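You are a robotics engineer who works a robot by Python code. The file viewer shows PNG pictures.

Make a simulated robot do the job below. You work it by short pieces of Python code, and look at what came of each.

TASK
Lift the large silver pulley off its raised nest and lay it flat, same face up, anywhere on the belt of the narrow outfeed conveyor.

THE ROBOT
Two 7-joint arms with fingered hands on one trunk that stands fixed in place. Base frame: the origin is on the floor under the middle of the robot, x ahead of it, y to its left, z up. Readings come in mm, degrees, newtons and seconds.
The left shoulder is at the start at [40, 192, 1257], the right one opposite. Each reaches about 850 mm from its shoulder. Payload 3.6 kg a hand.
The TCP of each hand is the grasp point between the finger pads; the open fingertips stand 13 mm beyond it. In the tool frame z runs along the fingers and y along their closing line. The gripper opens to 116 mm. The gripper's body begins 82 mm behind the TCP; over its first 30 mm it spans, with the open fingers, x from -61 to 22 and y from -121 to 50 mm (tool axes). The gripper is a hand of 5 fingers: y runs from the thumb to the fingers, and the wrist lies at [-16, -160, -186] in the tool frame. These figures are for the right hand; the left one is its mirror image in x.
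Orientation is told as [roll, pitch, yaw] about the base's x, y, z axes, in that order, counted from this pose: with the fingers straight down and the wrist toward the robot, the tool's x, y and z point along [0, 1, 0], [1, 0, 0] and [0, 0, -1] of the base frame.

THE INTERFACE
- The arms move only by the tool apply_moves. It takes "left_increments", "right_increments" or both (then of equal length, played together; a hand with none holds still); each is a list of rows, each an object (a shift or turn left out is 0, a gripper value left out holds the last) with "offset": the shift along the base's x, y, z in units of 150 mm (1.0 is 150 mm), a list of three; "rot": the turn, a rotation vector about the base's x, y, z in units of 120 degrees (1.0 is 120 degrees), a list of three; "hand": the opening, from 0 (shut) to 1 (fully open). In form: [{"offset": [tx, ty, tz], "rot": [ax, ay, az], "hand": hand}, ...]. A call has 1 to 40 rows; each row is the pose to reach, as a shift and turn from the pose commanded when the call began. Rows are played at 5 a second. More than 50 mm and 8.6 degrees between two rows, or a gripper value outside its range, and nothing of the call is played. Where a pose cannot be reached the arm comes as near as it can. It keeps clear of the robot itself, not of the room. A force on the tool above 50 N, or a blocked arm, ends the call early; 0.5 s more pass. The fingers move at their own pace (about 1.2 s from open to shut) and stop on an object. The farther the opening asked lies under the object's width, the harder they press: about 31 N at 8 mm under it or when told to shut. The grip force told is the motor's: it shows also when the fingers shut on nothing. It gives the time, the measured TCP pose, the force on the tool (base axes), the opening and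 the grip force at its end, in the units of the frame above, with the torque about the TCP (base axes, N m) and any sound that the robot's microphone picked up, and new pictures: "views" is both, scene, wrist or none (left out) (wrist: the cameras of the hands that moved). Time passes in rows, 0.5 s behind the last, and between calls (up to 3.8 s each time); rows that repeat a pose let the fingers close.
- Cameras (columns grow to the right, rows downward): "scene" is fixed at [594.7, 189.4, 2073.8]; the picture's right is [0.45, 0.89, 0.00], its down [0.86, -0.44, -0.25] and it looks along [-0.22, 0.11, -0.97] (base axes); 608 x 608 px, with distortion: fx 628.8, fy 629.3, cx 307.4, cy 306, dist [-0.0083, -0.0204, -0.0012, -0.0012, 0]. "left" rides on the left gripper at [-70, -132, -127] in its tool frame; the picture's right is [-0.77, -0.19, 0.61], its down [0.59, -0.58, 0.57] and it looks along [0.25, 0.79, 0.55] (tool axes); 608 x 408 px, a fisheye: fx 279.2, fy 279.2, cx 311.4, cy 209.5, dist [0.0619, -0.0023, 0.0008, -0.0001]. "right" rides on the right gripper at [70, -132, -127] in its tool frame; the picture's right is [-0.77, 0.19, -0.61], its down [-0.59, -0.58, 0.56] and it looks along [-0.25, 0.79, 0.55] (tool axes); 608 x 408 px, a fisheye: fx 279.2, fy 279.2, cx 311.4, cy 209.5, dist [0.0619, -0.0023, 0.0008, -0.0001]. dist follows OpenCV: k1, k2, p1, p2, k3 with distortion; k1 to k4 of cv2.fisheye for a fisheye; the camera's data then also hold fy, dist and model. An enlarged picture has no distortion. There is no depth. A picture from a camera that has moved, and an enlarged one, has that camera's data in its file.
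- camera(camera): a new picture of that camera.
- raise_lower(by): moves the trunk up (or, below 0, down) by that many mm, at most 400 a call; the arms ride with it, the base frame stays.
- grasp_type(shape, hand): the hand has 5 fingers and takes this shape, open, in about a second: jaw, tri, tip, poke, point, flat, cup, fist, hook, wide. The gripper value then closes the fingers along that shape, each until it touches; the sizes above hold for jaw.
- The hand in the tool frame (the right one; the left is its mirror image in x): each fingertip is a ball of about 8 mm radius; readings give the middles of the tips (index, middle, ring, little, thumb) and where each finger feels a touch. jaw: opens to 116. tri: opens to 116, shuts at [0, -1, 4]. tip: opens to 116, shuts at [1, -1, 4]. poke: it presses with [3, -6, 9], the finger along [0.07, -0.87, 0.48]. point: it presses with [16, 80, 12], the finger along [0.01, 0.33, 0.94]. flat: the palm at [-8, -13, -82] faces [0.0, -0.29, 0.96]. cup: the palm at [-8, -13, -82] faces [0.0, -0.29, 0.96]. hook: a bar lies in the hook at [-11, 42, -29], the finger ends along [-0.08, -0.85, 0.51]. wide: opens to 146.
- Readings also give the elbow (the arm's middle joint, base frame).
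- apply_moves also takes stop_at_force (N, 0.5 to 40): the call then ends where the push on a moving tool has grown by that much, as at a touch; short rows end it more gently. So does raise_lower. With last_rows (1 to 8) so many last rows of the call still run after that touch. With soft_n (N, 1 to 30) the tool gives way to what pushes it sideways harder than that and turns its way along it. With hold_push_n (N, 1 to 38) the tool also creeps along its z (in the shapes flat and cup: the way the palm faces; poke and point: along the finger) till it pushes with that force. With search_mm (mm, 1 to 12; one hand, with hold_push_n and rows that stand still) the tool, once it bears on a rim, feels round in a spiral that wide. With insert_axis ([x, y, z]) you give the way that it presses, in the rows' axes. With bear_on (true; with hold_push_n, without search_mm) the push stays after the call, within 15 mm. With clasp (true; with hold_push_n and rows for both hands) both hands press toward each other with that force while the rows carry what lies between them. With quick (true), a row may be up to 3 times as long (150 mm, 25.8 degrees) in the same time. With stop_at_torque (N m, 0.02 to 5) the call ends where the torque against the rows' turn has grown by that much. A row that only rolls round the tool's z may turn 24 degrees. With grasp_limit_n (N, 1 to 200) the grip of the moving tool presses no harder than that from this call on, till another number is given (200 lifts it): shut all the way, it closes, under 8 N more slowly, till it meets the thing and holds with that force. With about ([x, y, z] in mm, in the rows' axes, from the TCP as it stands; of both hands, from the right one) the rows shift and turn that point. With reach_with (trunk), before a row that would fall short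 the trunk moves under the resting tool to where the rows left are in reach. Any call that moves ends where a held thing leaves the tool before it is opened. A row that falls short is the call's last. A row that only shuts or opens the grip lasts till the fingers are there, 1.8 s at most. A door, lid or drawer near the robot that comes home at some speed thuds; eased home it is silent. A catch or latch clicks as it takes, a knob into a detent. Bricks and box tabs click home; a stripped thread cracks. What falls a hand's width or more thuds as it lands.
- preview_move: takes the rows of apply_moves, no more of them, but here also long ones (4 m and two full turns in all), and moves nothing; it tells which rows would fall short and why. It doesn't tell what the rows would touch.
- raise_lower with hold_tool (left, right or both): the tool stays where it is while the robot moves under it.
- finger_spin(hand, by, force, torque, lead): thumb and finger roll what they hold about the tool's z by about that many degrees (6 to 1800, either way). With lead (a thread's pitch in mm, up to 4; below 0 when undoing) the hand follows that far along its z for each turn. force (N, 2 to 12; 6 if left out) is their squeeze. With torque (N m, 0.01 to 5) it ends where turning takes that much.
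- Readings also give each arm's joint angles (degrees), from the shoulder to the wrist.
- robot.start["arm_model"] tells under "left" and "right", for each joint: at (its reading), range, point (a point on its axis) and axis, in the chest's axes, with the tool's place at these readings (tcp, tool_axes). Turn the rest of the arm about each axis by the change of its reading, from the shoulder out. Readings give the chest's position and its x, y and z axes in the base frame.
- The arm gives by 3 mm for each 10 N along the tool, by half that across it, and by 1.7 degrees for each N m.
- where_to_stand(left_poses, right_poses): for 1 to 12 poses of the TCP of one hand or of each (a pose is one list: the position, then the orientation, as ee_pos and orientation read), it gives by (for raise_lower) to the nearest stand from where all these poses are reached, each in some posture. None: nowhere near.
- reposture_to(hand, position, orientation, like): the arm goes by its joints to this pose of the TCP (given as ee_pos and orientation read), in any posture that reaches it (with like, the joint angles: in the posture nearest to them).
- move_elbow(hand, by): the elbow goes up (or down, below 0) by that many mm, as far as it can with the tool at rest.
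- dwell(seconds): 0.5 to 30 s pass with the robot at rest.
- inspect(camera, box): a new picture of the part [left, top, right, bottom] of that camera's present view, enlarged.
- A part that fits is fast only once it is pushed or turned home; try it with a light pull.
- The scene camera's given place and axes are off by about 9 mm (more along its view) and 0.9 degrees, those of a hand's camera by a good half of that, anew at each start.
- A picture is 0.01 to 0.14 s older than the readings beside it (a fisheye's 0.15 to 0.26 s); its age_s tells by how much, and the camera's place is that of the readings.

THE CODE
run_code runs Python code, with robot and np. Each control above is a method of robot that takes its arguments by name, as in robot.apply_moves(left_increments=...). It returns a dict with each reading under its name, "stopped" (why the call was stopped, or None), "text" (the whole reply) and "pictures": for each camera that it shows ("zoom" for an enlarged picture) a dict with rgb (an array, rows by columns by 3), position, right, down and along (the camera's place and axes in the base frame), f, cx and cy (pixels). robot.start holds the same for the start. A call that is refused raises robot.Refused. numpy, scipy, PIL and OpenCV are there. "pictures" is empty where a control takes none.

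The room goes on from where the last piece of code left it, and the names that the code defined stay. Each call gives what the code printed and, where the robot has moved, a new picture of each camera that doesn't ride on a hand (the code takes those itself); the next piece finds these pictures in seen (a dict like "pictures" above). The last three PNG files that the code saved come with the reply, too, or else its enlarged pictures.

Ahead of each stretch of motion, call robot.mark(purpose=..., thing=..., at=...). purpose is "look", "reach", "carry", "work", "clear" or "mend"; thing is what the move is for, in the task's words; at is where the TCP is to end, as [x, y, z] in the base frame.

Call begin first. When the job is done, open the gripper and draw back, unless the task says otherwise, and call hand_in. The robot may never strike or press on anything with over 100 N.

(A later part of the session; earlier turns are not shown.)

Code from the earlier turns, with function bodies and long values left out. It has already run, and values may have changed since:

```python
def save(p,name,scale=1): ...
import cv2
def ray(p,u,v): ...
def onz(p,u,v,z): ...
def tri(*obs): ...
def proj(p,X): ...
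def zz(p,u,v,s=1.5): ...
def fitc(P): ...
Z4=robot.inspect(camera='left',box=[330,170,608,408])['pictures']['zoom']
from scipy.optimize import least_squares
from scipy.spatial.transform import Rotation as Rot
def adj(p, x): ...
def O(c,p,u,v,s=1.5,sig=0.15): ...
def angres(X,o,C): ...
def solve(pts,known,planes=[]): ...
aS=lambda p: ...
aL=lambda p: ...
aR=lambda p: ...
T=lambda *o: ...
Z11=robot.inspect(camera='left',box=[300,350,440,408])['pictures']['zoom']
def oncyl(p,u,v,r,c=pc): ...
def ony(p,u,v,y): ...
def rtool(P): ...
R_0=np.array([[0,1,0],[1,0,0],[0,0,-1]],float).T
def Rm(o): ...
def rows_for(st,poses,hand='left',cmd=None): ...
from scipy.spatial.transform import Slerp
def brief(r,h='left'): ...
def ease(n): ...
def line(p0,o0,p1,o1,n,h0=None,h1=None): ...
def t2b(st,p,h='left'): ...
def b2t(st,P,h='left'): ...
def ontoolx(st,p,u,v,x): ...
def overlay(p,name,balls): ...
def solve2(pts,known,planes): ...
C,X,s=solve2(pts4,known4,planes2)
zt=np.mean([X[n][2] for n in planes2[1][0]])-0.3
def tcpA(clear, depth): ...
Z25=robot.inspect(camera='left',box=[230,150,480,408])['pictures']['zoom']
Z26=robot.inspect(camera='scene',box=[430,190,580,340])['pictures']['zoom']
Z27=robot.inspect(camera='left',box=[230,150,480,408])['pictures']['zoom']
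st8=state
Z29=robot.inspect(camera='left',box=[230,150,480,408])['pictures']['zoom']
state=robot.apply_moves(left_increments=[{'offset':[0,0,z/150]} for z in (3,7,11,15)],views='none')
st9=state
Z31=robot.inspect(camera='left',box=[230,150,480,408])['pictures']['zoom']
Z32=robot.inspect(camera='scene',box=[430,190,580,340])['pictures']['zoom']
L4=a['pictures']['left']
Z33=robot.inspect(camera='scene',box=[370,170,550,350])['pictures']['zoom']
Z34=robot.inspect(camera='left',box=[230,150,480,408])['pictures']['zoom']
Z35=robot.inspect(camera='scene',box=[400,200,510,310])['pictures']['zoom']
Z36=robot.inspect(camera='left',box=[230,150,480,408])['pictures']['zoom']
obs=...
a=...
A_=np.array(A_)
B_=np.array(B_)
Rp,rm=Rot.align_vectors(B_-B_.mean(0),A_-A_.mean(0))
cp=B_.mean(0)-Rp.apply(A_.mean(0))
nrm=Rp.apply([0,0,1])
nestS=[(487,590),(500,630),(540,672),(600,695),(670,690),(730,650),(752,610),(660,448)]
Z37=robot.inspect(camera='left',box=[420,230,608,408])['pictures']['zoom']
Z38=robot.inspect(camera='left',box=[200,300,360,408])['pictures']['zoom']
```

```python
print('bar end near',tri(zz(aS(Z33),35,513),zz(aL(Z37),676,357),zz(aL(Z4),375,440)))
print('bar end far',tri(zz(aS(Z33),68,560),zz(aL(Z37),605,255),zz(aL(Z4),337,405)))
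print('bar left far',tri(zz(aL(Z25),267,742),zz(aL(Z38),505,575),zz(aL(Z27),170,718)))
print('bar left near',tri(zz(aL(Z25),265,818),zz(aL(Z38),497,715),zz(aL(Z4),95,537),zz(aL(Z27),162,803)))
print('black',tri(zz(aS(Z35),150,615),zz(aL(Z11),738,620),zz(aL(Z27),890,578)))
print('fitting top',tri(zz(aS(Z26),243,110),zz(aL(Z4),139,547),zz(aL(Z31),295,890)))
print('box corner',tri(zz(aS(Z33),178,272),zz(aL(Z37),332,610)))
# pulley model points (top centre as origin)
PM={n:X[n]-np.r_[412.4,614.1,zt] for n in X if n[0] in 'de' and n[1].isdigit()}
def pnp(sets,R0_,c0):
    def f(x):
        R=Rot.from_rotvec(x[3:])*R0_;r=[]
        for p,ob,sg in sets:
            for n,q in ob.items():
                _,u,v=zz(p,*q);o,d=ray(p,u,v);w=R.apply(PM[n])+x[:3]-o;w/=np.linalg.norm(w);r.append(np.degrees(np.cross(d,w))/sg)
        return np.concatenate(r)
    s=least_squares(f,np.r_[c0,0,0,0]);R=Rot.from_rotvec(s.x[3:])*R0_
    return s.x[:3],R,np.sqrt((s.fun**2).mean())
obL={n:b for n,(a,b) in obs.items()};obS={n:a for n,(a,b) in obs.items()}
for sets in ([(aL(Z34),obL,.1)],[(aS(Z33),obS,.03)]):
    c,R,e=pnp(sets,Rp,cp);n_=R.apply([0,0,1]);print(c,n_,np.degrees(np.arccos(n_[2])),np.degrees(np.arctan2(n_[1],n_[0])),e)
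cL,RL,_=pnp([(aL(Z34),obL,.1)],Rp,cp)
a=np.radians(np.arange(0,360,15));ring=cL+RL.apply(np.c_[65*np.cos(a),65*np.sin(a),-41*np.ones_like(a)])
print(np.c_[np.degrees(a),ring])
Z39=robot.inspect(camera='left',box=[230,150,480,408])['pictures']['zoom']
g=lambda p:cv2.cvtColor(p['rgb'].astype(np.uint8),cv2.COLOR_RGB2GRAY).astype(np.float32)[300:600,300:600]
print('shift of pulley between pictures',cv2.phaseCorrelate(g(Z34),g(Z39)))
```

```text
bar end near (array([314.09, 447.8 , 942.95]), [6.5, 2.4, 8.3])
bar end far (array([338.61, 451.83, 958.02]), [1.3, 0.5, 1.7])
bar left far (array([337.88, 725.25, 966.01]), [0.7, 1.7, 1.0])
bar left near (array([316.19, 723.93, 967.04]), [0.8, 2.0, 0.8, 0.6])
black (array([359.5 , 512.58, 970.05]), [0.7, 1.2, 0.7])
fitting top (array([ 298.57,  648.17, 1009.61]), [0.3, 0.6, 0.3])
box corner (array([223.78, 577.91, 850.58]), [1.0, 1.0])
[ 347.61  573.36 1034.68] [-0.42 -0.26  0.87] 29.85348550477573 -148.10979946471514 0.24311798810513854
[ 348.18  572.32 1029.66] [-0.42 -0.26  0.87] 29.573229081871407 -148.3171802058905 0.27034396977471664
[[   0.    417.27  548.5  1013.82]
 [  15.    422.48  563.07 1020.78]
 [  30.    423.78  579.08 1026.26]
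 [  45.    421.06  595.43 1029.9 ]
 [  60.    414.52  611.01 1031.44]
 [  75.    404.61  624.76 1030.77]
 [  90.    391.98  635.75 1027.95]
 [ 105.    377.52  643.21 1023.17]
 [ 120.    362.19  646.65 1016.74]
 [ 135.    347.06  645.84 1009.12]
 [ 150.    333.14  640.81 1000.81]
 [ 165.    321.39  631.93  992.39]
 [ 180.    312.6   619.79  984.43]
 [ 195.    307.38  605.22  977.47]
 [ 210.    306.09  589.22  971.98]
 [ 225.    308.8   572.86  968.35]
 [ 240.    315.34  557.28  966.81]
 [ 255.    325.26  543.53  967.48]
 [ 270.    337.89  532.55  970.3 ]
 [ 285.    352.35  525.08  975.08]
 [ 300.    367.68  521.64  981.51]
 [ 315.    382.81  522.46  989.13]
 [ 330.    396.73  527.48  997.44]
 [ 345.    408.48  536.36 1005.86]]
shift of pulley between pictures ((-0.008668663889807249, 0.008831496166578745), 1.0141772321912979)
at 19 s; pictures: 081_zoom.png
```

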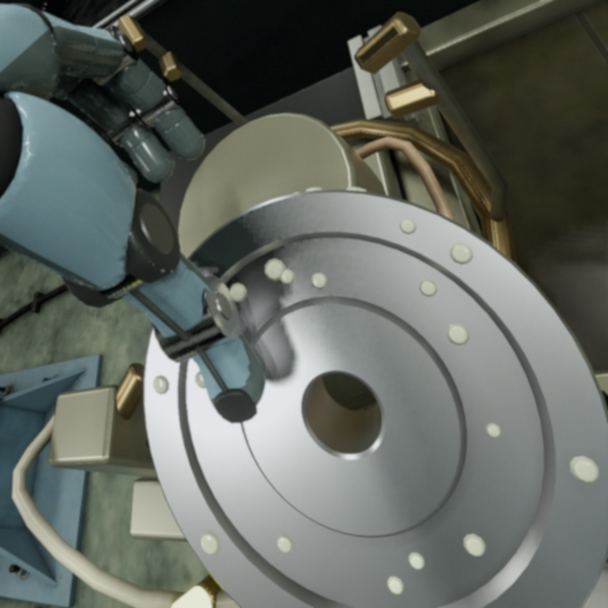

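```python
def unit(v): v=np.array(v,float);return v/np.linalg.norm(v)
Tc=np.array([347.8,573.0,1034.0]);nP=unit(RL.apply([0,0,1]))
def frameB(az,th,n=None):
    n=nP if n is None else n
    h=np.array([np.cos(np.radians(az)),np.sin(np.radians(az)),0]);f=unit(h-np.array([0,0,1.])*(h@n)/n[2])
    t=np.radians(th);y=np.cos(t)*f+np.sin(t)*n;z=-np.cos(t)*n+np.sin(t)*f;x=np.cross(y,z)
    M=np.stack([x,y,z],1);return f,M,Rot.from_matrix(M@R_0.T).as_euler('xyz',degrees=True)
# settled hand pose from the camera's data
Bc=np.stack([Z34['right'],Z34['down'],Z34['along']],1);B0=np.stack([Z29['right'],Z29['down'],Z29['along']],1)
Mnow=Bc@np.linalg.inv(B0)@Rm(st8['left_orientation']);U,_,Vt=np.linalg.svd(Mnow);Mnow=U@Vt
pnow=Z34['position']-Mnow@b2t(st8,Z29['position']);onow=Rot.from_matrix(Mnow@R_0.T).as_euler('xyz',degrees=True);print(pnow,onow)
stn={'left_ee_pos':pnow,'left_orientation':onow}
for az in (10,20,30):
    f,M,oB=frameB(az,18)
    idx=Tc-3*f-10*nP;tcp=idx-M@np.array([0,36.8,4.4]);thb=tcp+M@np.array([0,-36.8,4.2])
    print(az,oB,'tcp',tcp,'thumb',thb,'wrist',tcp+M@[16,-160,-186],'cam',tcp+M@[-70,-132,-127])
    hov=tcp+65*nP
    print(robot.preview_move(left_increments=rows_for(stn,[(pnow+[0,0,30],onow),(hov,oB),(tcp,oB),(tcp+[60,20,70],[0,-18,az]),([440,400,1120],[0,-18,35]),([450,300,925],[0,-18,40])]))['text'])
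```

```text
[ 403.55  612.44 1061.8 ] [ 3.28  4.16 19.99]
10 [ 13.55 -45.65   5.29] tcp [ 320.85  571.49 1000.59] thumb [298.05 570.36 971.42] wrist [  80.65  521.08 1015.21] cam [161.77 458.52 981.05]
every row is in reach
left fingertips at the last pose, as now bent (base frame): [[497.0, 324.0, 936.0], [485.0, 339.0, 936.0], [473.0, 352.0, 941.0], [461.0, 363.0, 958.0], [410.0, 262.0, 903.0]]
20 [  7.56 -47.2   17.33] tcp [322.82 565.78 999.82] thumb [301.7  559.77 969.99] wrist [  90.98  484.43 1009.13] cam [181.12 431.38 982.25]
every row is in reach
left fingertips at the last pose, as now bent (base frame): [[497.0, 324.0, 936.0], [485.0, 339.0, 936.0], [473.0, 352.0, 941.0], [461.0, 363.0, 958.0], [410.0, 262.0, 903.0]]
30 [  1.22 -47.84  29.57] tcp [325.5  560.45 999.51] thumb [306.68 549.87 969.41] wrist [ 106.03  449.8  1005.96] cam [203.39 407.62 985.9 ]
every row is in reach
left fingertips at the last pose, as now bent (base frame): [[497.0, 324.0, 936.0], [485.0, 339.0, 936.0], [473.0, 352.0, 941.0], [461.0, 363.0, 958.0], [410.0, 262.0, 903.0]]
at 19 s; pictures: scene
```

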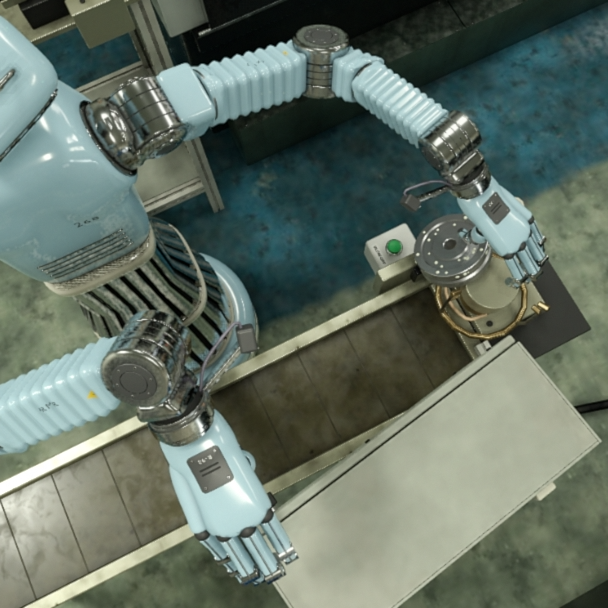

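```python
def dist_pulley(P,T=None,n=None):
    T=Tc if T is None else T;n=nP if n is None else n
    w=np.array(P)-T;h=w@n;r=np.linalg.norm(w-h*n);dr=r-65;dh=max(h,-41-h)
    return np.hypot(max(dr,0),max(dh,0)) if (dr>0 or dh>0) else max(dr,dh)
f,M,oB=frameB(15,18)
tcpG=Tc-3*f-10*nP-M@np.array([0,36.8,4.4]);hov=tcpG+62*nP;print(oB,tcpG,hov)
sl=Slerp([0,1],Rot.from_euler('xyz',[onow,oB],degrees=True))
ctrl=[pnow,pnow+[0,0,55],hov+[25,15,50],hov]
poses=[]
for t in ease(12):
    P=(1-t)**3*ctrl[0]+3*(1-t)**2*t*ctrl[1]+3*(1-t)*t*t*ctrl[2]+t**3*ctrl[3]
    poses.append((P,sl(t).as_euler('xyz',degrees=True)))
hp=[(0,-54,4),(-9,54,4),(10,54,4),(28,54,0),(44,54,-19),(0,-52,-20),(0,-45,-53),(-70,-132,-127)]
for P,o in poses: print(P,round(min(dist_pulley(P+Rm(o)@np.array(q)) for q in hp),1))
robot.mark(purpose='mend',thing='large silver pulley',at=hov.tolist())
state=robot.apply_moves(left_increments=rows_for(stn,poses),views='none');brief(state)
state=robot.grasp_type(shape='tip',hand='left');brief(state)
st10=state
L5=robot.camera(camera='left')['pictures']['left'];save(L5,'l5.png',2)
Z40=robot.inspect(camera='scene',box=[370,170,550,350])['pictures']['zoom']; save(Z40,'z40.png',1.5)
```

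```text
[ 10.62 -46.54  11.27] [ 321.74  568.59 1000.15] [ 295.54  552.29 1053.92]
[ 403.45  612.39 1064.97] 18.4
[ 402.24  611.73 1072.92] 23.7
[ 398.01  609.42 1082.73] 30.9
[ 389.27  604.65 1091.43] 38.7
[ 375.82  597.28 1096.69] 45.3
[ 358.92  587.99 1097.23] 47.6
[ 340.87  578.01 1092.95] 49.5
[ 324.22  568.72 1084.79] 46.7
[ 310.97  561.24 1074.52] 40.5
[ 301.99  556.09 1064.41] 36.1
[ 297.08  553.21 1056.83] 34.7
[ 295.54  552.29 1053.92] 34.5
t 19.6 stopped stopped in row 1 (left hand): the held thing left the tool; the commanded pose is now the measured one
  ee_pos [406.7, 609.1, 1061.3]
  orientation [3.2, 4.3, 20.0]
  ft_force [-0.7, 0.1, 0.1]
  ft_torque [-0.03, 0.02, 0.02]
  grip_width 91.4
  finger_force 0.1
  fingertips [[-8.6, 52.4, 5.0], [10.0, 52.9, 4.8], [27.9, 54.2, 0.3], [43.9, 56.8, -17.4], [0.4, -53.3, 4.0]]
  joint angles [-14.9, 69.4, 37.3, 97.3, 62.4, -67.8, 9.1]
  elbow [-1.2, 492.1, 1165.9]
  > left joints allow a turn about the tool's z of: [60.0, -130.0]
  > stopped in row 1 (left hand): the held thing left the tool; the commanded pose is now the measured one
t 20.5 stopped None
  ee_pos [404.8, 609.5, 1061.7]
  orientation [3.2, 4.2, 20.0]
  ft_force [-0.7, -0.1, 0.6]
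  ft_torque [-0.02, -0.01, 0.0]
  grip_width 106.7
  finger_force 0.1
  fingertips [[-0.7, 66.5, 4.1], [8.5, -20.1, -39.1], [25.8, -25.1, -48.2], [37.2, -28.0, -53.0], [-0.7, -66.8, 4.6]]
  joint angles [-15.1, 69.4, 37.5, 97.4, 62.5, -67.8, 9.0]
  elbow [0.6, 492.1, 1166.9]
at 21 s; pictures: scene, l5.png, z40.png
```

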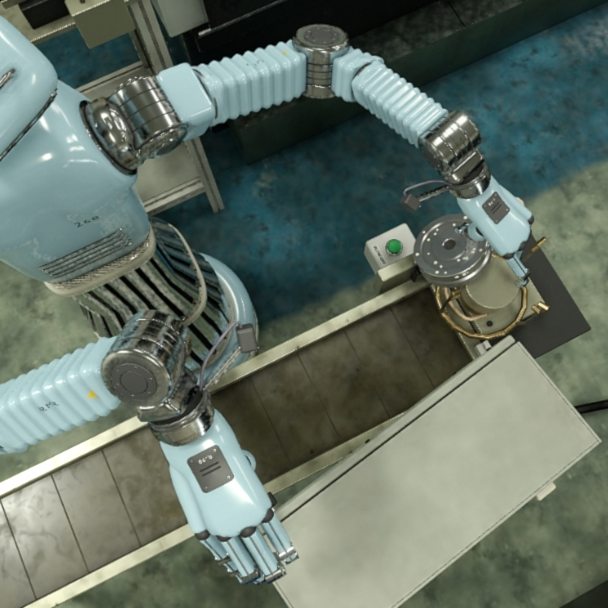

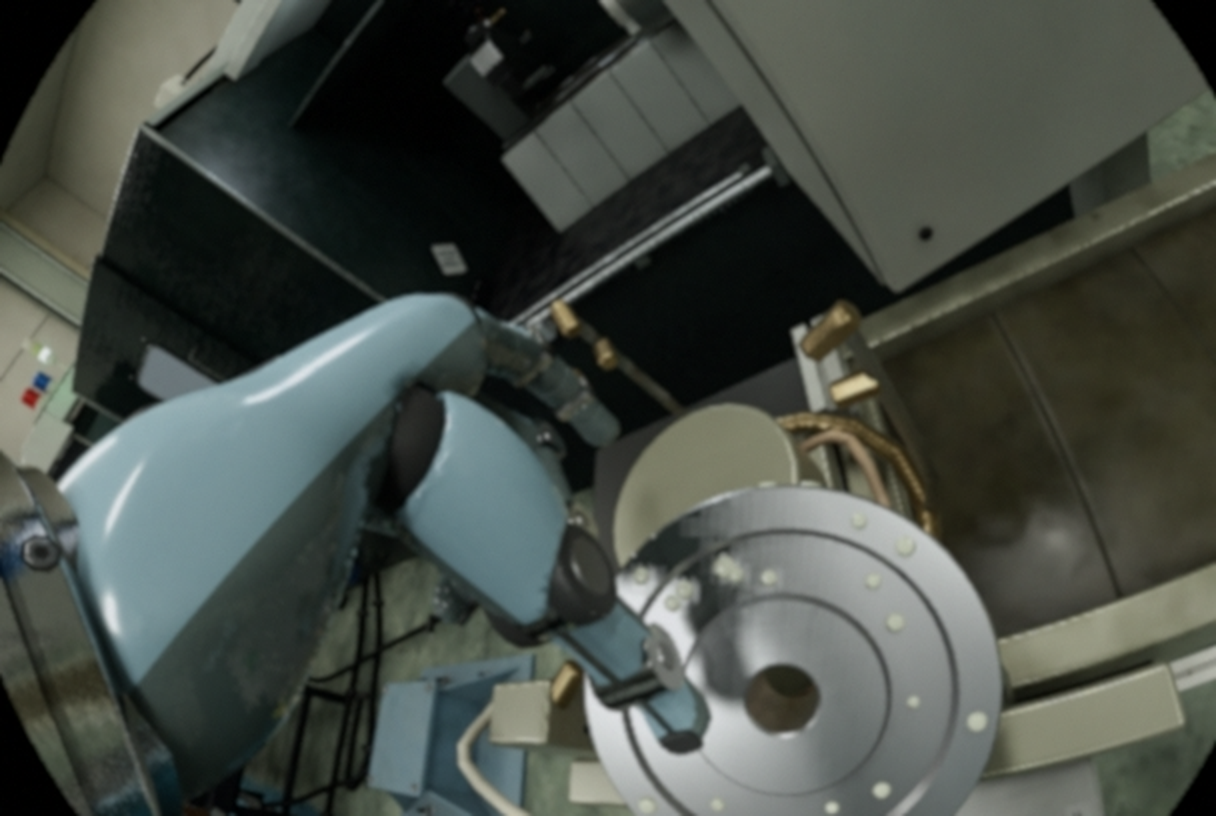

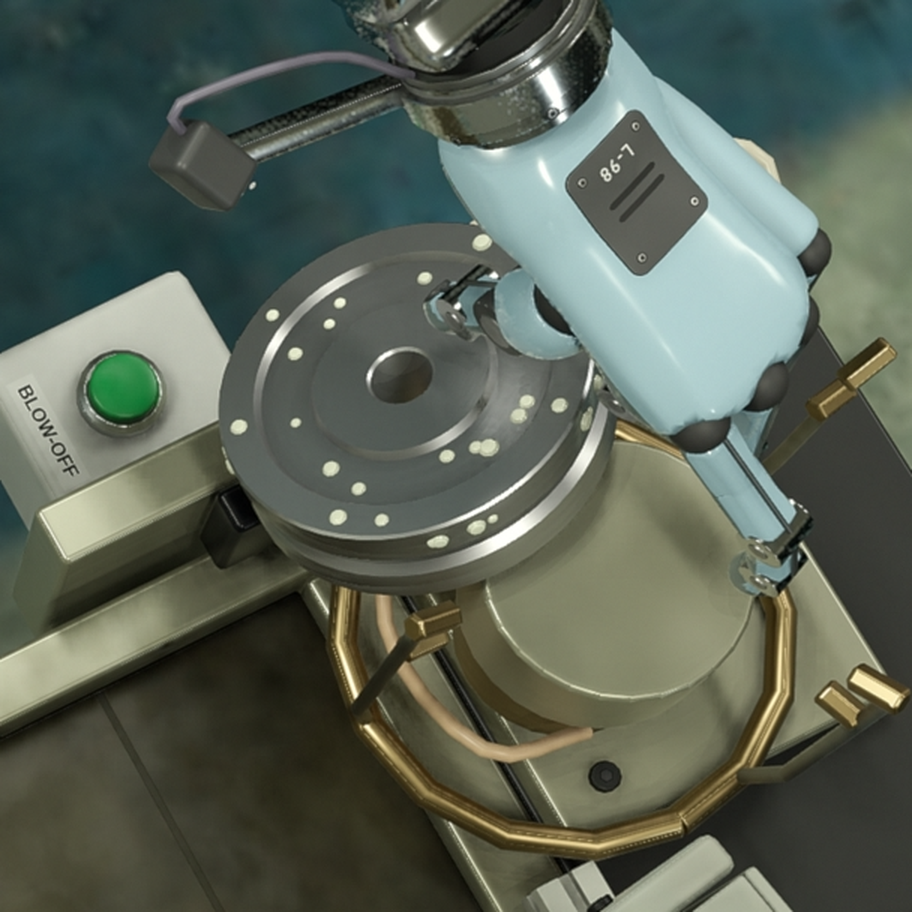

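```python
pnow=np.array(st10['left_ee_pos']);onow=st10['left_orientation']
hov=tcpG+50*nP
sl=Slerp([0,1],Rot.from_euler('xyz',[onow,oB],degrees=True))
ctrl=[pnow,pnow+[0,0,55],hov+[20,12,55],hov]
poses=[]
for t in ease(11):
    P=(1-t)**3*ctrl[0]+3*(1-t)**2*t*ctrl[1]+3*(1-t)*t*t*ctrl[2]+t**3*ctrl[3]
    poses.append((P,sl(t).as_euler('xyz',degrees=True),1-0.39*t))
for P,o,h in poses:
    w=8+58*h
    hp=[(0,-w,4),(0,w,4),(9,-5,-25),(28,-8,-30),(44,-10,-35),(0,-w+4,-20),(0,-45,-53),(-70,-132,-127)]
    print(round(min(dist_pulley(P+Rm(o)@np.array(q)) for q in hp),1),end=' ')
robot.mark(purpose='mend',thing='large silver pulley',at=hov.tolist())
state=robot.apply_moves(left_increments=rows_for(st10,poses),views='none');brief(state)
st11=state
L6=robot.camera(camera='left')['pictures']['left'];save(L6,'l6.png',2)
Z41=robot.inspect(camera='scene',box=[390,185,520,315])['pictures']['zoom']; save(Z41,'z41.png',1.5)
Z42=robot.inspect(camera='left',box=[240,150,450,370])['pictures']['zoom']; save(Z42,'z42.png',1.5)
```

```text
25.1 29.8 35.9 41.8 45.6 43.7 42.3 35.1 26.7 22.2 21.2 t 23.4 stopped None
  ee_pos [300.0, 555.0, 1042.4]
  orientation [10.7, -46.2, 11.5]
  ft_force [0.5, 0.2, -0.2]
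  ft_torque [0.01, -0.01, 0.01]
  grip_width 72.1
  finger_force 0.1
  fingertips [[0.2, 42.9, 5.4], [9.0, -19.3, -40.5], [24.7, -27.2, -51.4], [36.7, -28.8, -60.0], [-1.7, -45.2, 4.9]]
  joint angles [-29.9, 13.8, 52.1, 117.4, 105.1, -27.0, -72.2]
  elbow [-129.5, 275.5, 1003.6]
  > left joints allow a turn about the tool's z of: [290.0, -10.0]
at 23 s; pictures: scene, l6.png, z41.png, z42.png
```

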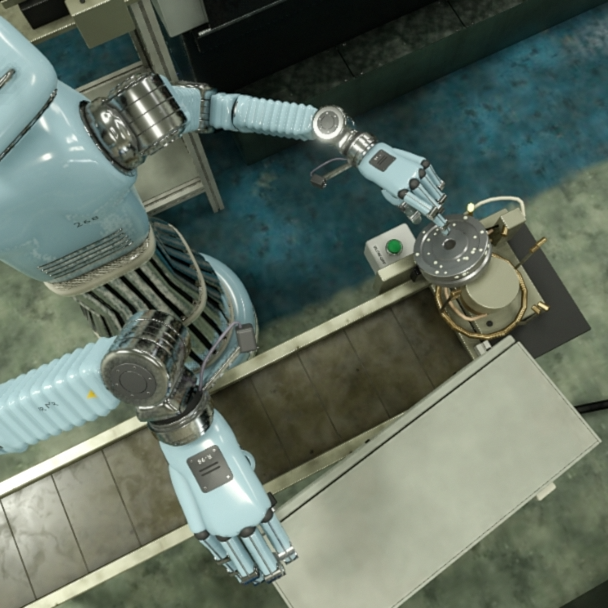

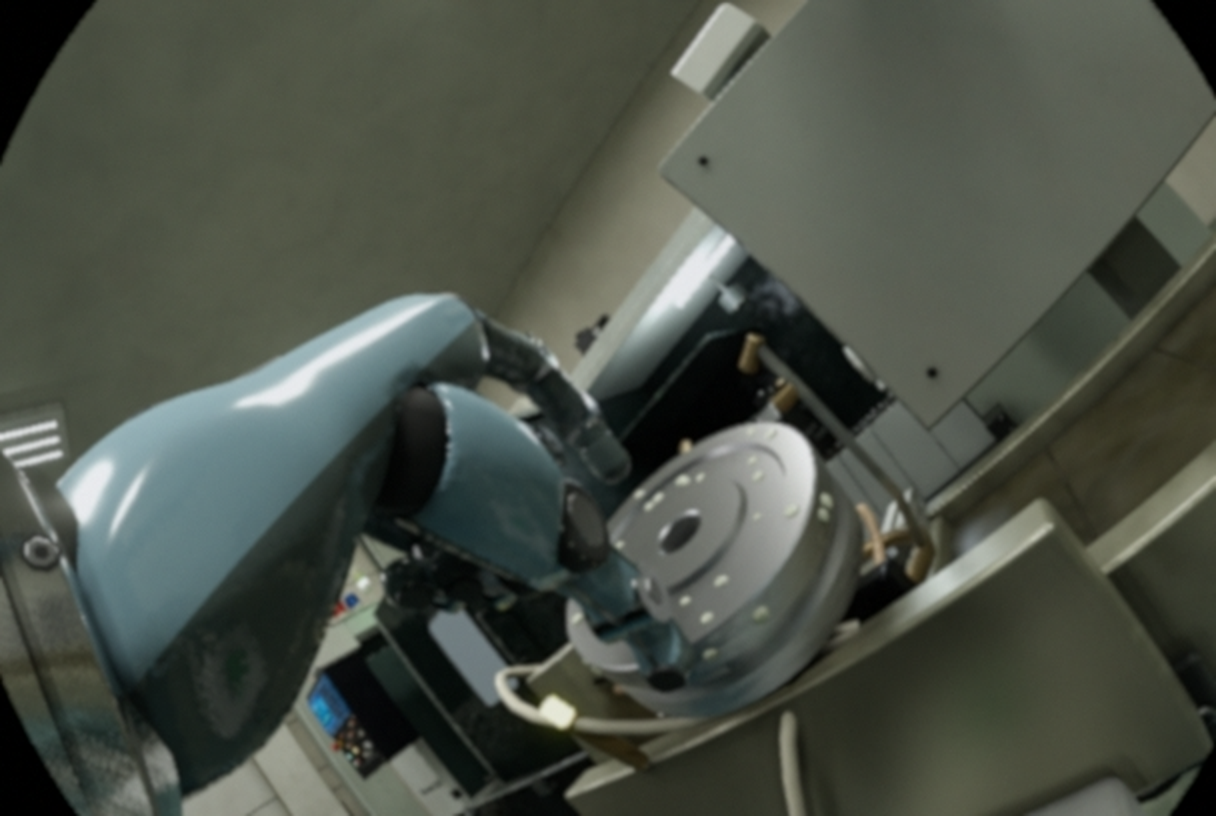

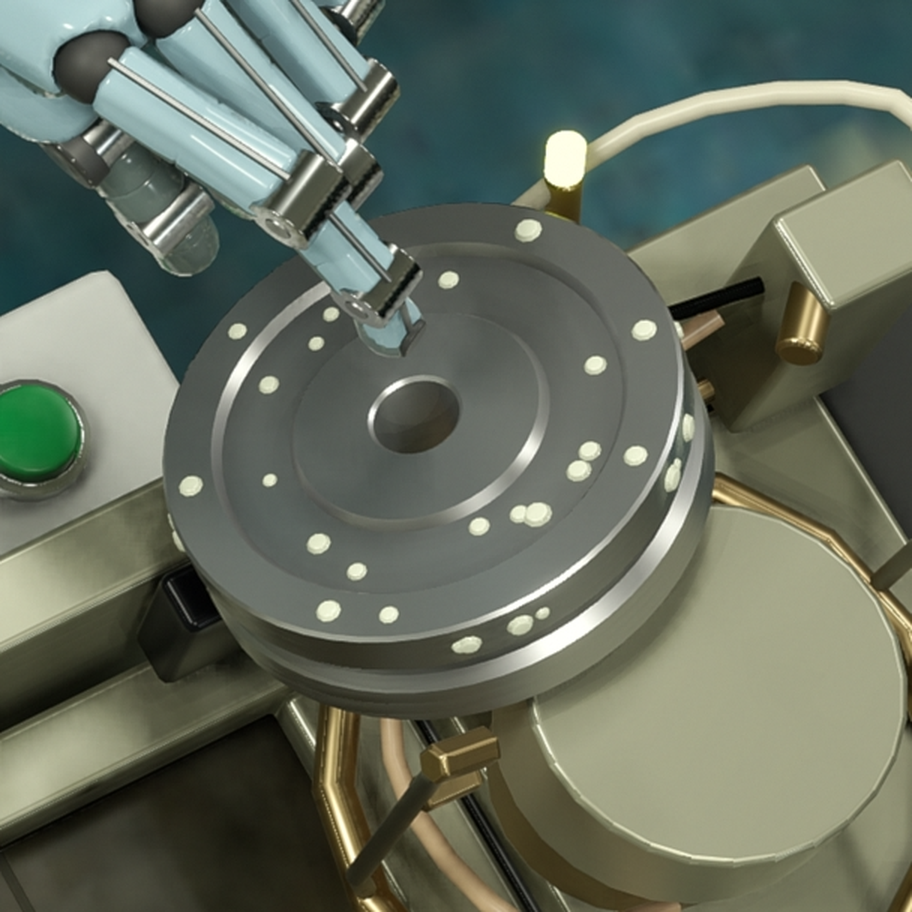

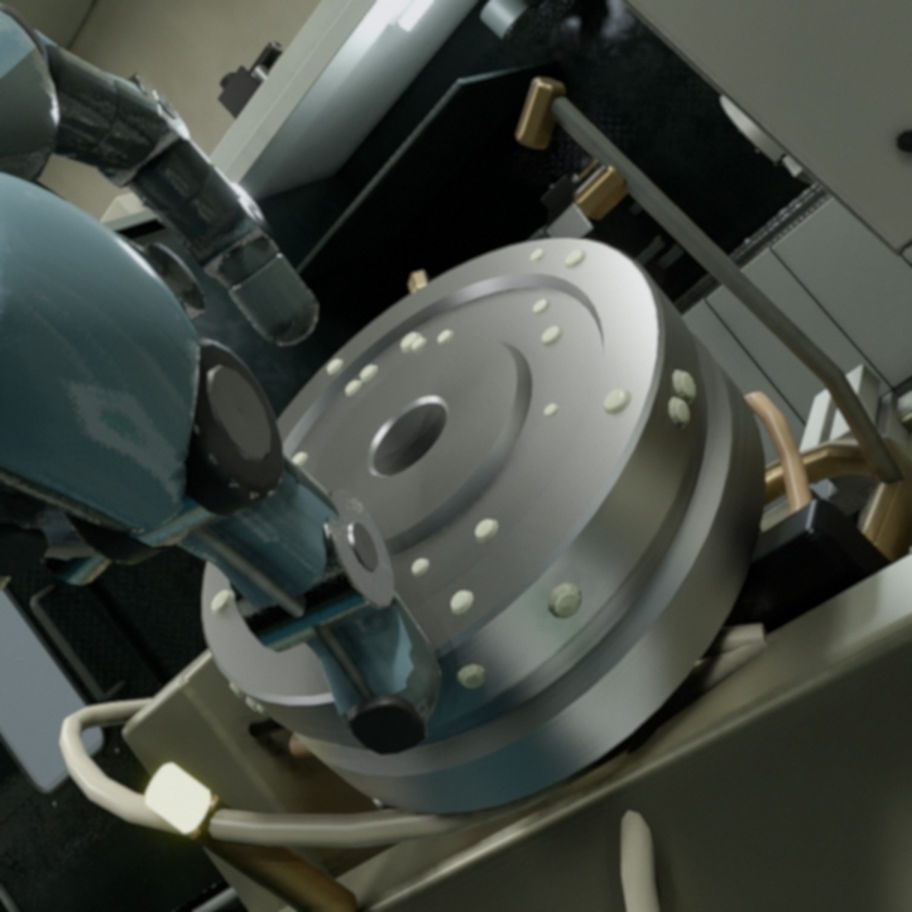

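```python
oL={'d2':(335,367),'d3':(353,388),'d4':(369,374),'d7':(445,337),'e1':(536,255),'e2':(574,258),'e3':(541,306),'e4':(551,334),'e5':(550,410),'e6':(617,401),'e7':(486,528),'e8':(420,566),'e10':(462,601),'d8':(222,601)}
oS={'d0':(644,329),'d1':(595,365),'d2':(635,455),'d3':(590,451),'d4':(579,469),'d5':(538,514),'d6':(518,514),'d7':(479,526),'e1':(388,614),'e2':(328,610),'e3':(357,571),'e4':(318,543),'e5':(269,480),'e6':(191,485),'e7':(268,384),'e8':(316,343),'e10':(237,331),'e11':(449,280),'d8':(528,230)}
def rep(c,R,e):
    n_=R.apply([0,0,1]);print(c,n_,'tilt',round(np.degrees(np.arccos(n_[2])),1),'az',round(np.degrees(np.arctan2(n_[1],n_[0])),1),'rms',round(e,2))
for sets in ([(aL(Z42),oL,.1)],[(aS(Z41),oS,.03)],[(aL(Z42),oL,.1),(aS(Z41),oS,.03)]):
    c,R,e=pnp(sets,RL,cL);rep(c,R,e)
cB,RB=c,R
ft=st11['left_fingertips']
print('index',t2b(st11,ft[0]),tri(zz(aS(Z41),385,328),zz(aL(Z42),283,307)))
print('thumb',t2b(st11,ft[4]),tri(zz(aS(Z41),187,246),zz(aL(Z42),390,680)))
print('screws',proj(aL(L6),[X['B'],X['C']])*2+.5)
def ontoolx_s(p,u,v,x): return ontoolx(st11,*zz(p,u,v),x)
print('DIP disc',ontoolx_s(aS(Z41),361,308,-9),'PIP disc',ontoolx_s(aS(Z41),276,224,-13))
Z43=robot.inspect(camera='scene',box=[425,205,465,245])['pictures']['zoom']
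B=[(t2b(st11,ft[i]),7.5,(255,0,0)) for i in (0,4)]+[(cB,11.8,(0,255,0))]
overlay(aS(Z41),'o1.png',B);overlay(aL(Z42),'o2.png',B);save(Z43,'z43.png',1.2)
```

```text
[ 347.61  569.48 1033.08] [-0.43 -0.25  0.87] tilt 29.6 az -150.0 rms 0.29
[ 348.    571.32 1030.52] [-0.42 -0.26  0.87] tilt 29.6 az -148.7 rms 0.16
[ 348.66  570.22 1033.13] [-0.43 -0.25  0.87] tilt 29.7 az -149.9 rms 0.32
index [ 332.58  562.85 1069.72] (array([ 334.13,  561.44, 1072.33]), [0.9, 0.9])
thumb [ 273.12  548.76 1006.23] (array([ 274.5 ,  550.85, 1005.5 ]), [0.0, 0.0])
screws [[707.05 166.56]
 [931.84 374.52]]
DIP disc [ -9.    59.39 -14.89] PIP disc [-13.    56.94 -47.78]
at 23 s; pictures: o1.png, o2.png, z43.png
```

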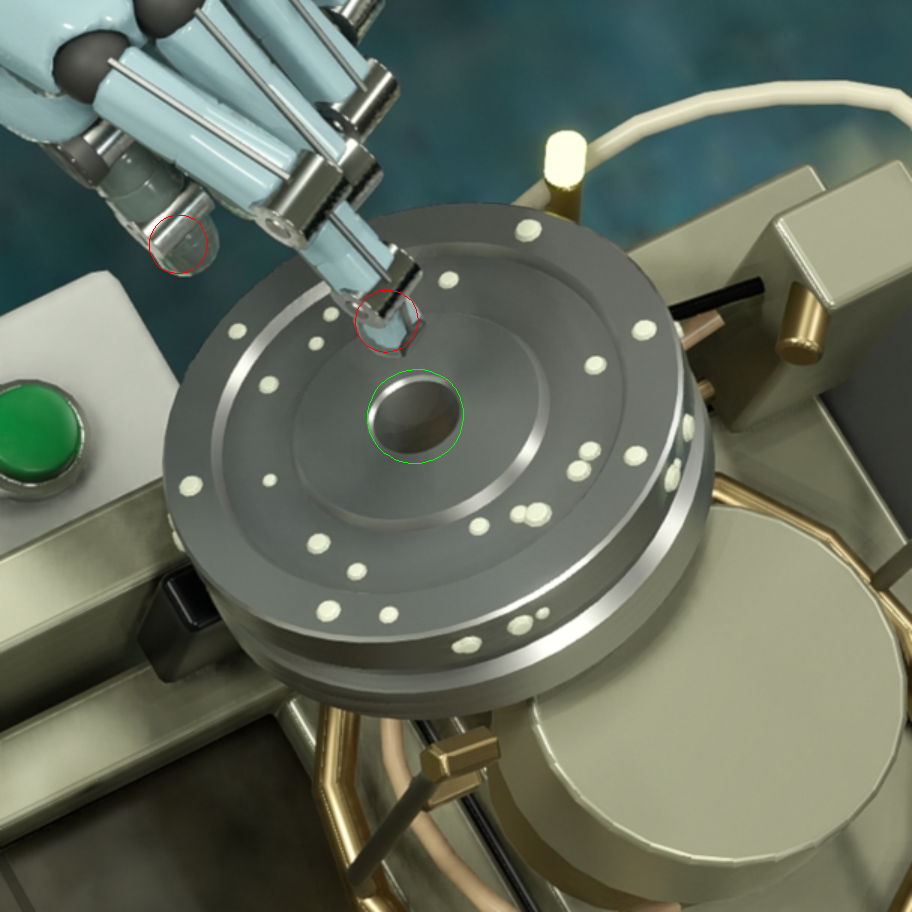

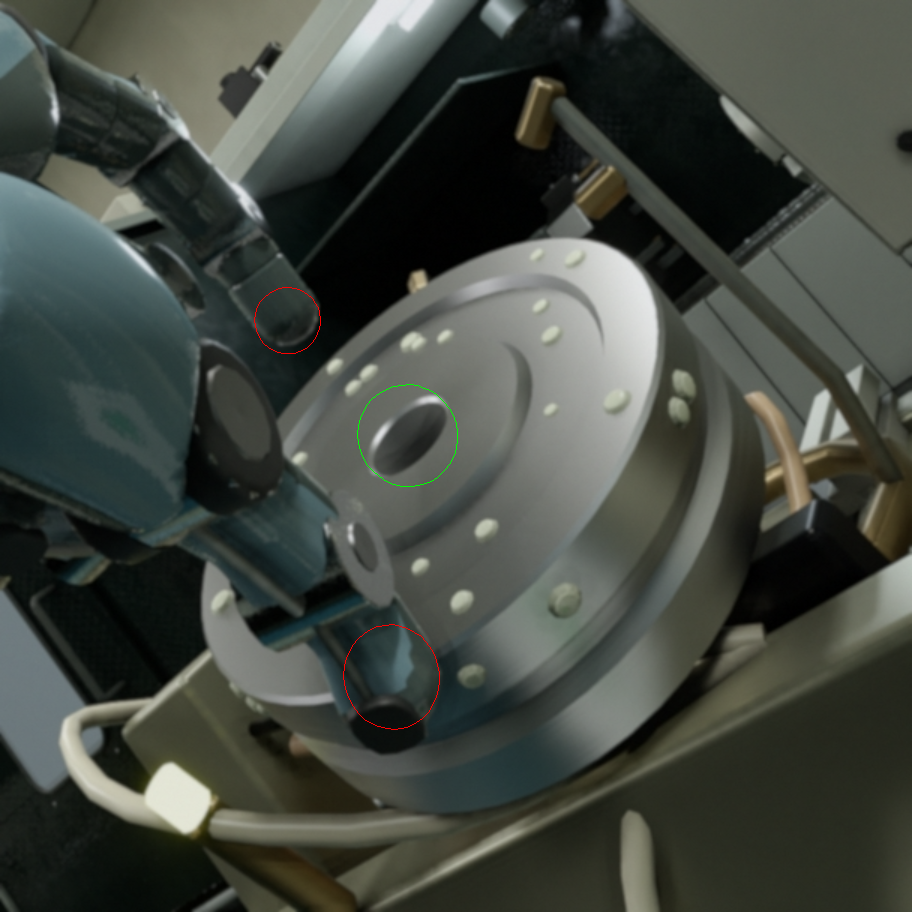

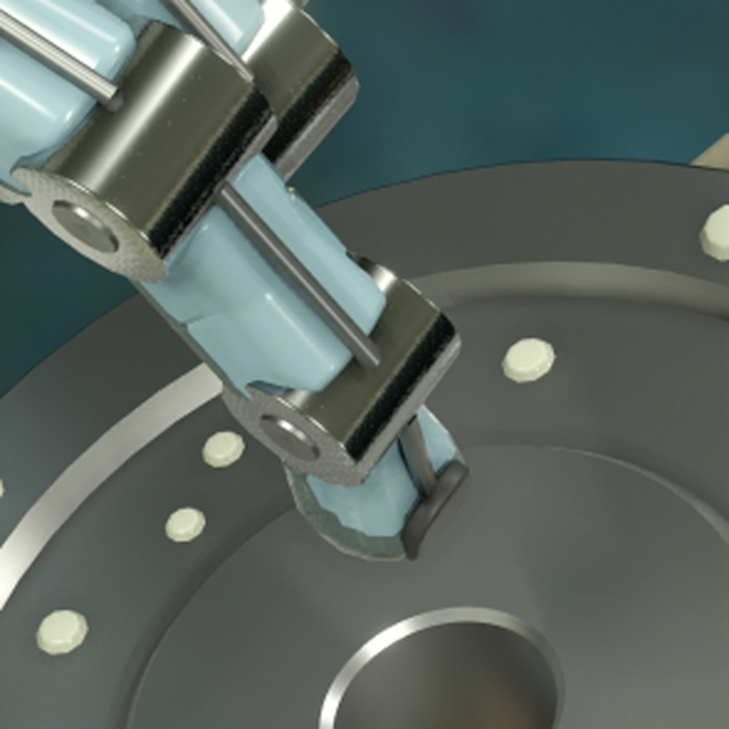

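```python
nP=unit(RB.apply([0,0,1]));Tc=cB+np.array([-0.7,0.7,-1.2])
f,M,oB=frameB(15,18);lat=M[:,0]
def inbore(P): w=np.array(P)-Tc;return np.array([w@f,w@lat,w@nP])
print(oB,inbore(t2b(st11,ft[0])),inbore(t2b(st11,ft[4])))
idx_tool=np.array([0.2,38.8,5.2])
goal=Tc-1.5*f+12.5*nP-M@idx_tool
p0=np.array(st11['left_ee_pos'])
poses=line(p0,st11['left_orientation'],goal,oB,5,0.61,0.545)
robot.mark(purpose='mend',thing='large silver pulley',at=goal.tolist())
state=robot.apply_moves(left_increments=rows_for(st11,poses),stop_at_force=4,views='none');brief(state)
st12=state;ft=state['left_fingertips']
print(inbore(t2b(state,ft[0])),inbore(t2b(state,ft[4])))
Z44=robot.inspect(camera='scene',box=[405,195,505,295])['pictures']['zoom']; save(Z44,'z44.png',1.5)
Z45=robot.inspect(camera='left',box=[250,180,420,350])['pictures']['zoom']; save(Z45,'z45.png',1.5)
Z46=robot.inspect(camera='left',box=[285,215,355,285])['pictures']['zoom']; save(Z46,'z46.png',1.5)
```

```text
[  9.5  -46.67  11.66] [ 3.41  1.55 41.42] [-80.74  -0.07  15.29]
t 25.8 stopped None
  ee_pos [312.5, 561.1, 1017.6]
  orientation [9.7, -47.1, 11.6]
  ft_force [-0.7, -0.4, 0.5]
  ft_torque [-0.02, 0.03, -0.01]
  grip_width 64.6
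  finger_force 0.1
  fingertips [[-0.7, 39.5, 4.4], [10.1, -21.5, -40.5], [24.7, -27.2, -51.4], [36.7, -28.8, -60.0], [0.1, -40.8, 4.8]]
  joint angles [-24.9, 11.8, 53.0, 111.6, 108.4, -31.0, -80.0]
  elbow [-100.8, 273.6, 986.3]
  > left_touch: [-, -, -, -, [-1.9, -26.3, -3.8]]
  > left joints allow a turn about the tool's z of: [280.0, -10.0]
[-0.27 -0.3  13.52] [-76.33   0.46 -12.24]
at 26 s; pictures: scene, z44.png, z45.png, z46.png
```

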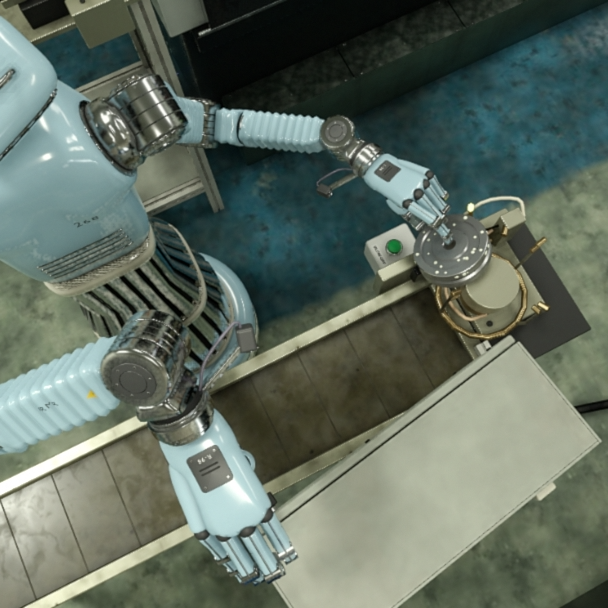

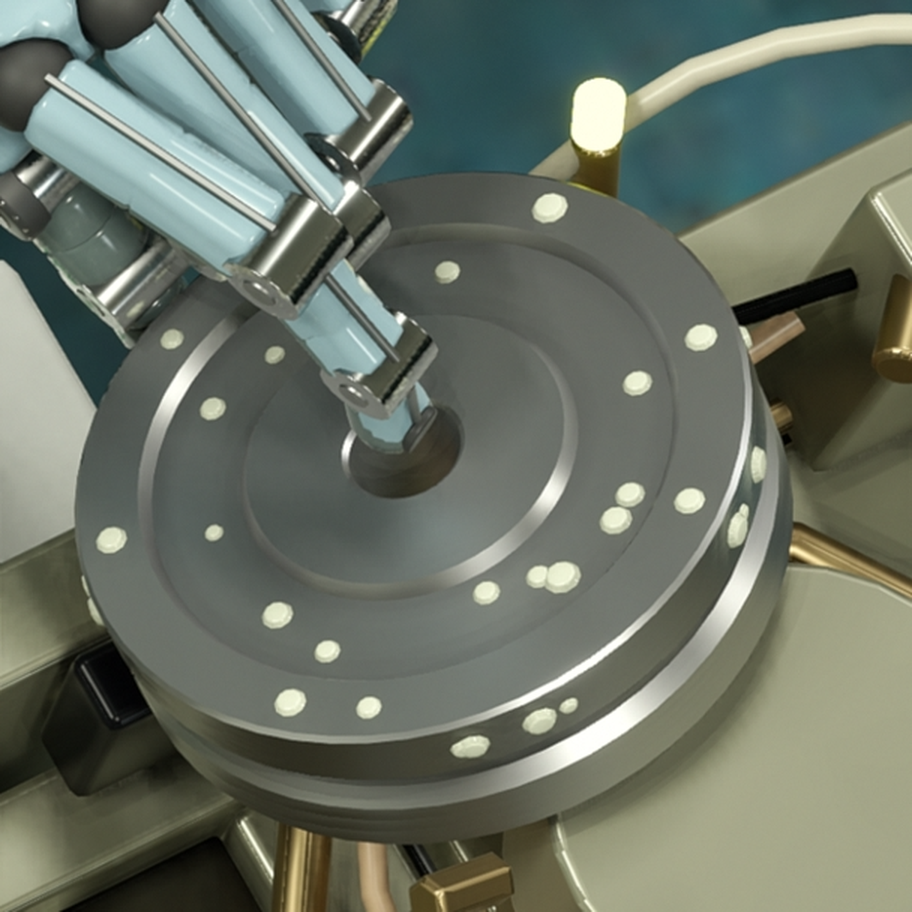

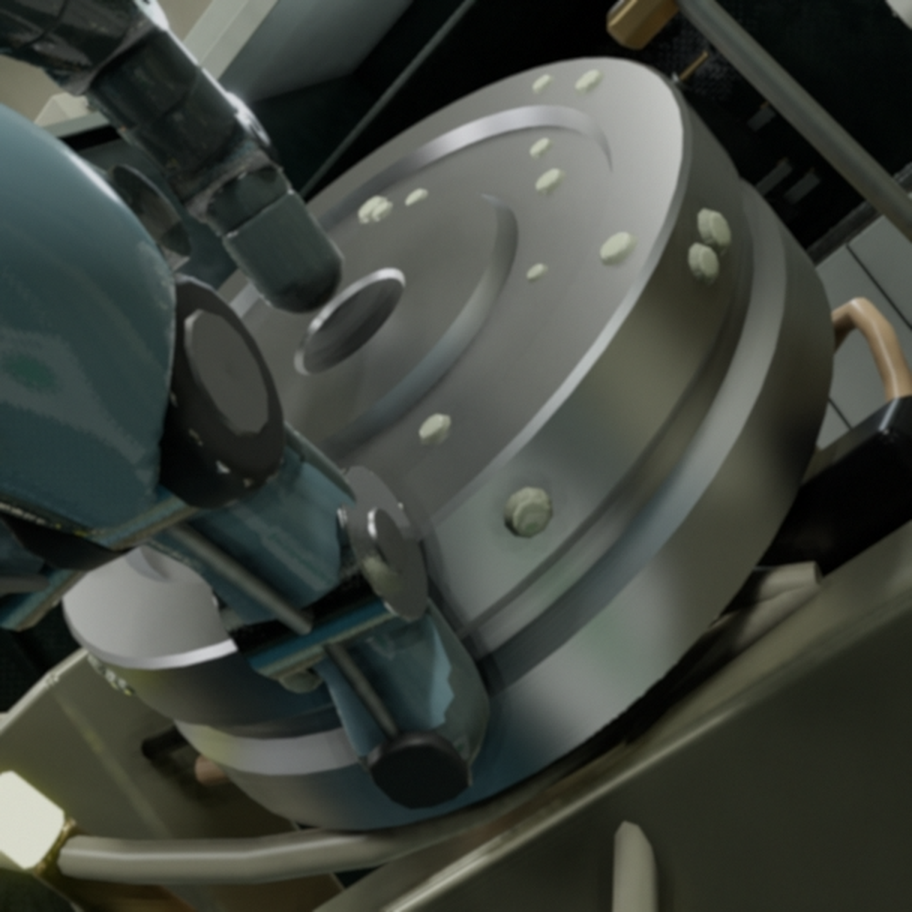

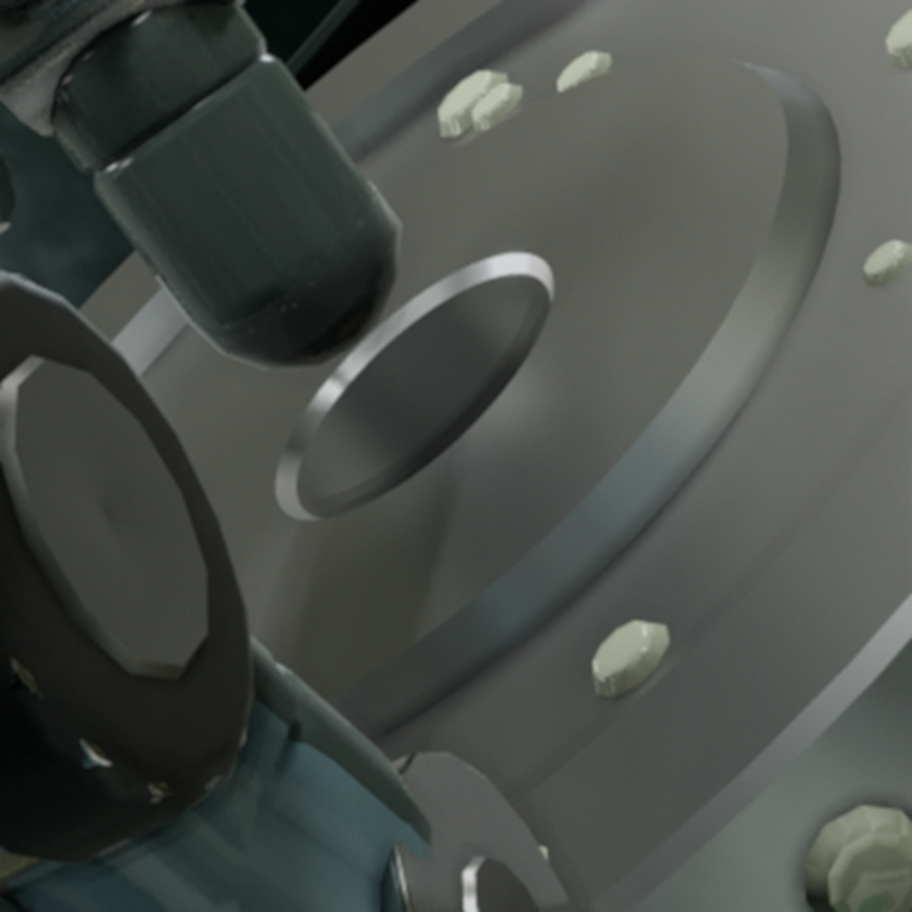

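```python
Pi,e1=tri(zz(aS(Z44),388,412),zz(aL(Z46),290,255));Pb,e2=tri(zz(aS(Z44),402,449),zz(aL(Z46),415,386))
print(Pi,e1,Pb,e2);w=Pi-Pb;print('index rel bore',w@f,w@lat,w@nP)
oL2={'d7':(416,197),'e1':(541,83),'e2':(589,81),'e3':(540,148),'e4':(549,180),'e5':(537,272),'e6':(617,248),'e7':(435,429)}
oS2={'d0':(701,337),'d1':(637,383),'d2':(689,501),'d3':(630,495),'d4':(615,520),'d5':(563,577),'d7':(486,592),'e1':(369,707),'e2':(290,703),'e3':(327,651),'e4':(277,615),'e5':(214,532),'e6':(111,540),'e7':(212,408),'e8':(274,354),'e10':(172,339),'e11':(447,272),'d8':(550,207)}
c,R,e=pnp([(aS(Z44),oS2,.03)],RB,cB);rep(c,R,e)
c,R,e=pnp([(aL(Z45),oL2,.1),(aS(Z44),oS2,.03)],RB,cB);rep(c,R,e)
w=t2b(st12,ft[0])-c;print('kinematic index rel bore',w@f,w@lat,w@nP)
B=[(t2b(st12,ft[0]),7.5,(255,0,0)),(Pi,7.5,(0,255,0))]
overlay(aS(Z44),'o1.png',B);overlay(aL(Z46),'o2.png',B)
```

```text
[ 342.94  567.84 1044.61] [0.8, 0.8] [ 348.06  570.63 1033.33] [0.8, 0.8]
index rel bore 0.4815227082768366 0.2756913283585483 12.677573742336607
[ 347.91  571.53 1029.93] [-0.42 -0.26  0.87] tilt 29.5 az -148.4 rms 0.11
[ 348.5   570.71 1033.54] [-0.43 -0.24  0.87] tilt 29.8 az -150.6 rms 0.68
kinematic index rel bore -1.459450209923171 -0.11135058320820221 12.292571970857589
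at 26 s; pictures: o1.png, o2.png
```

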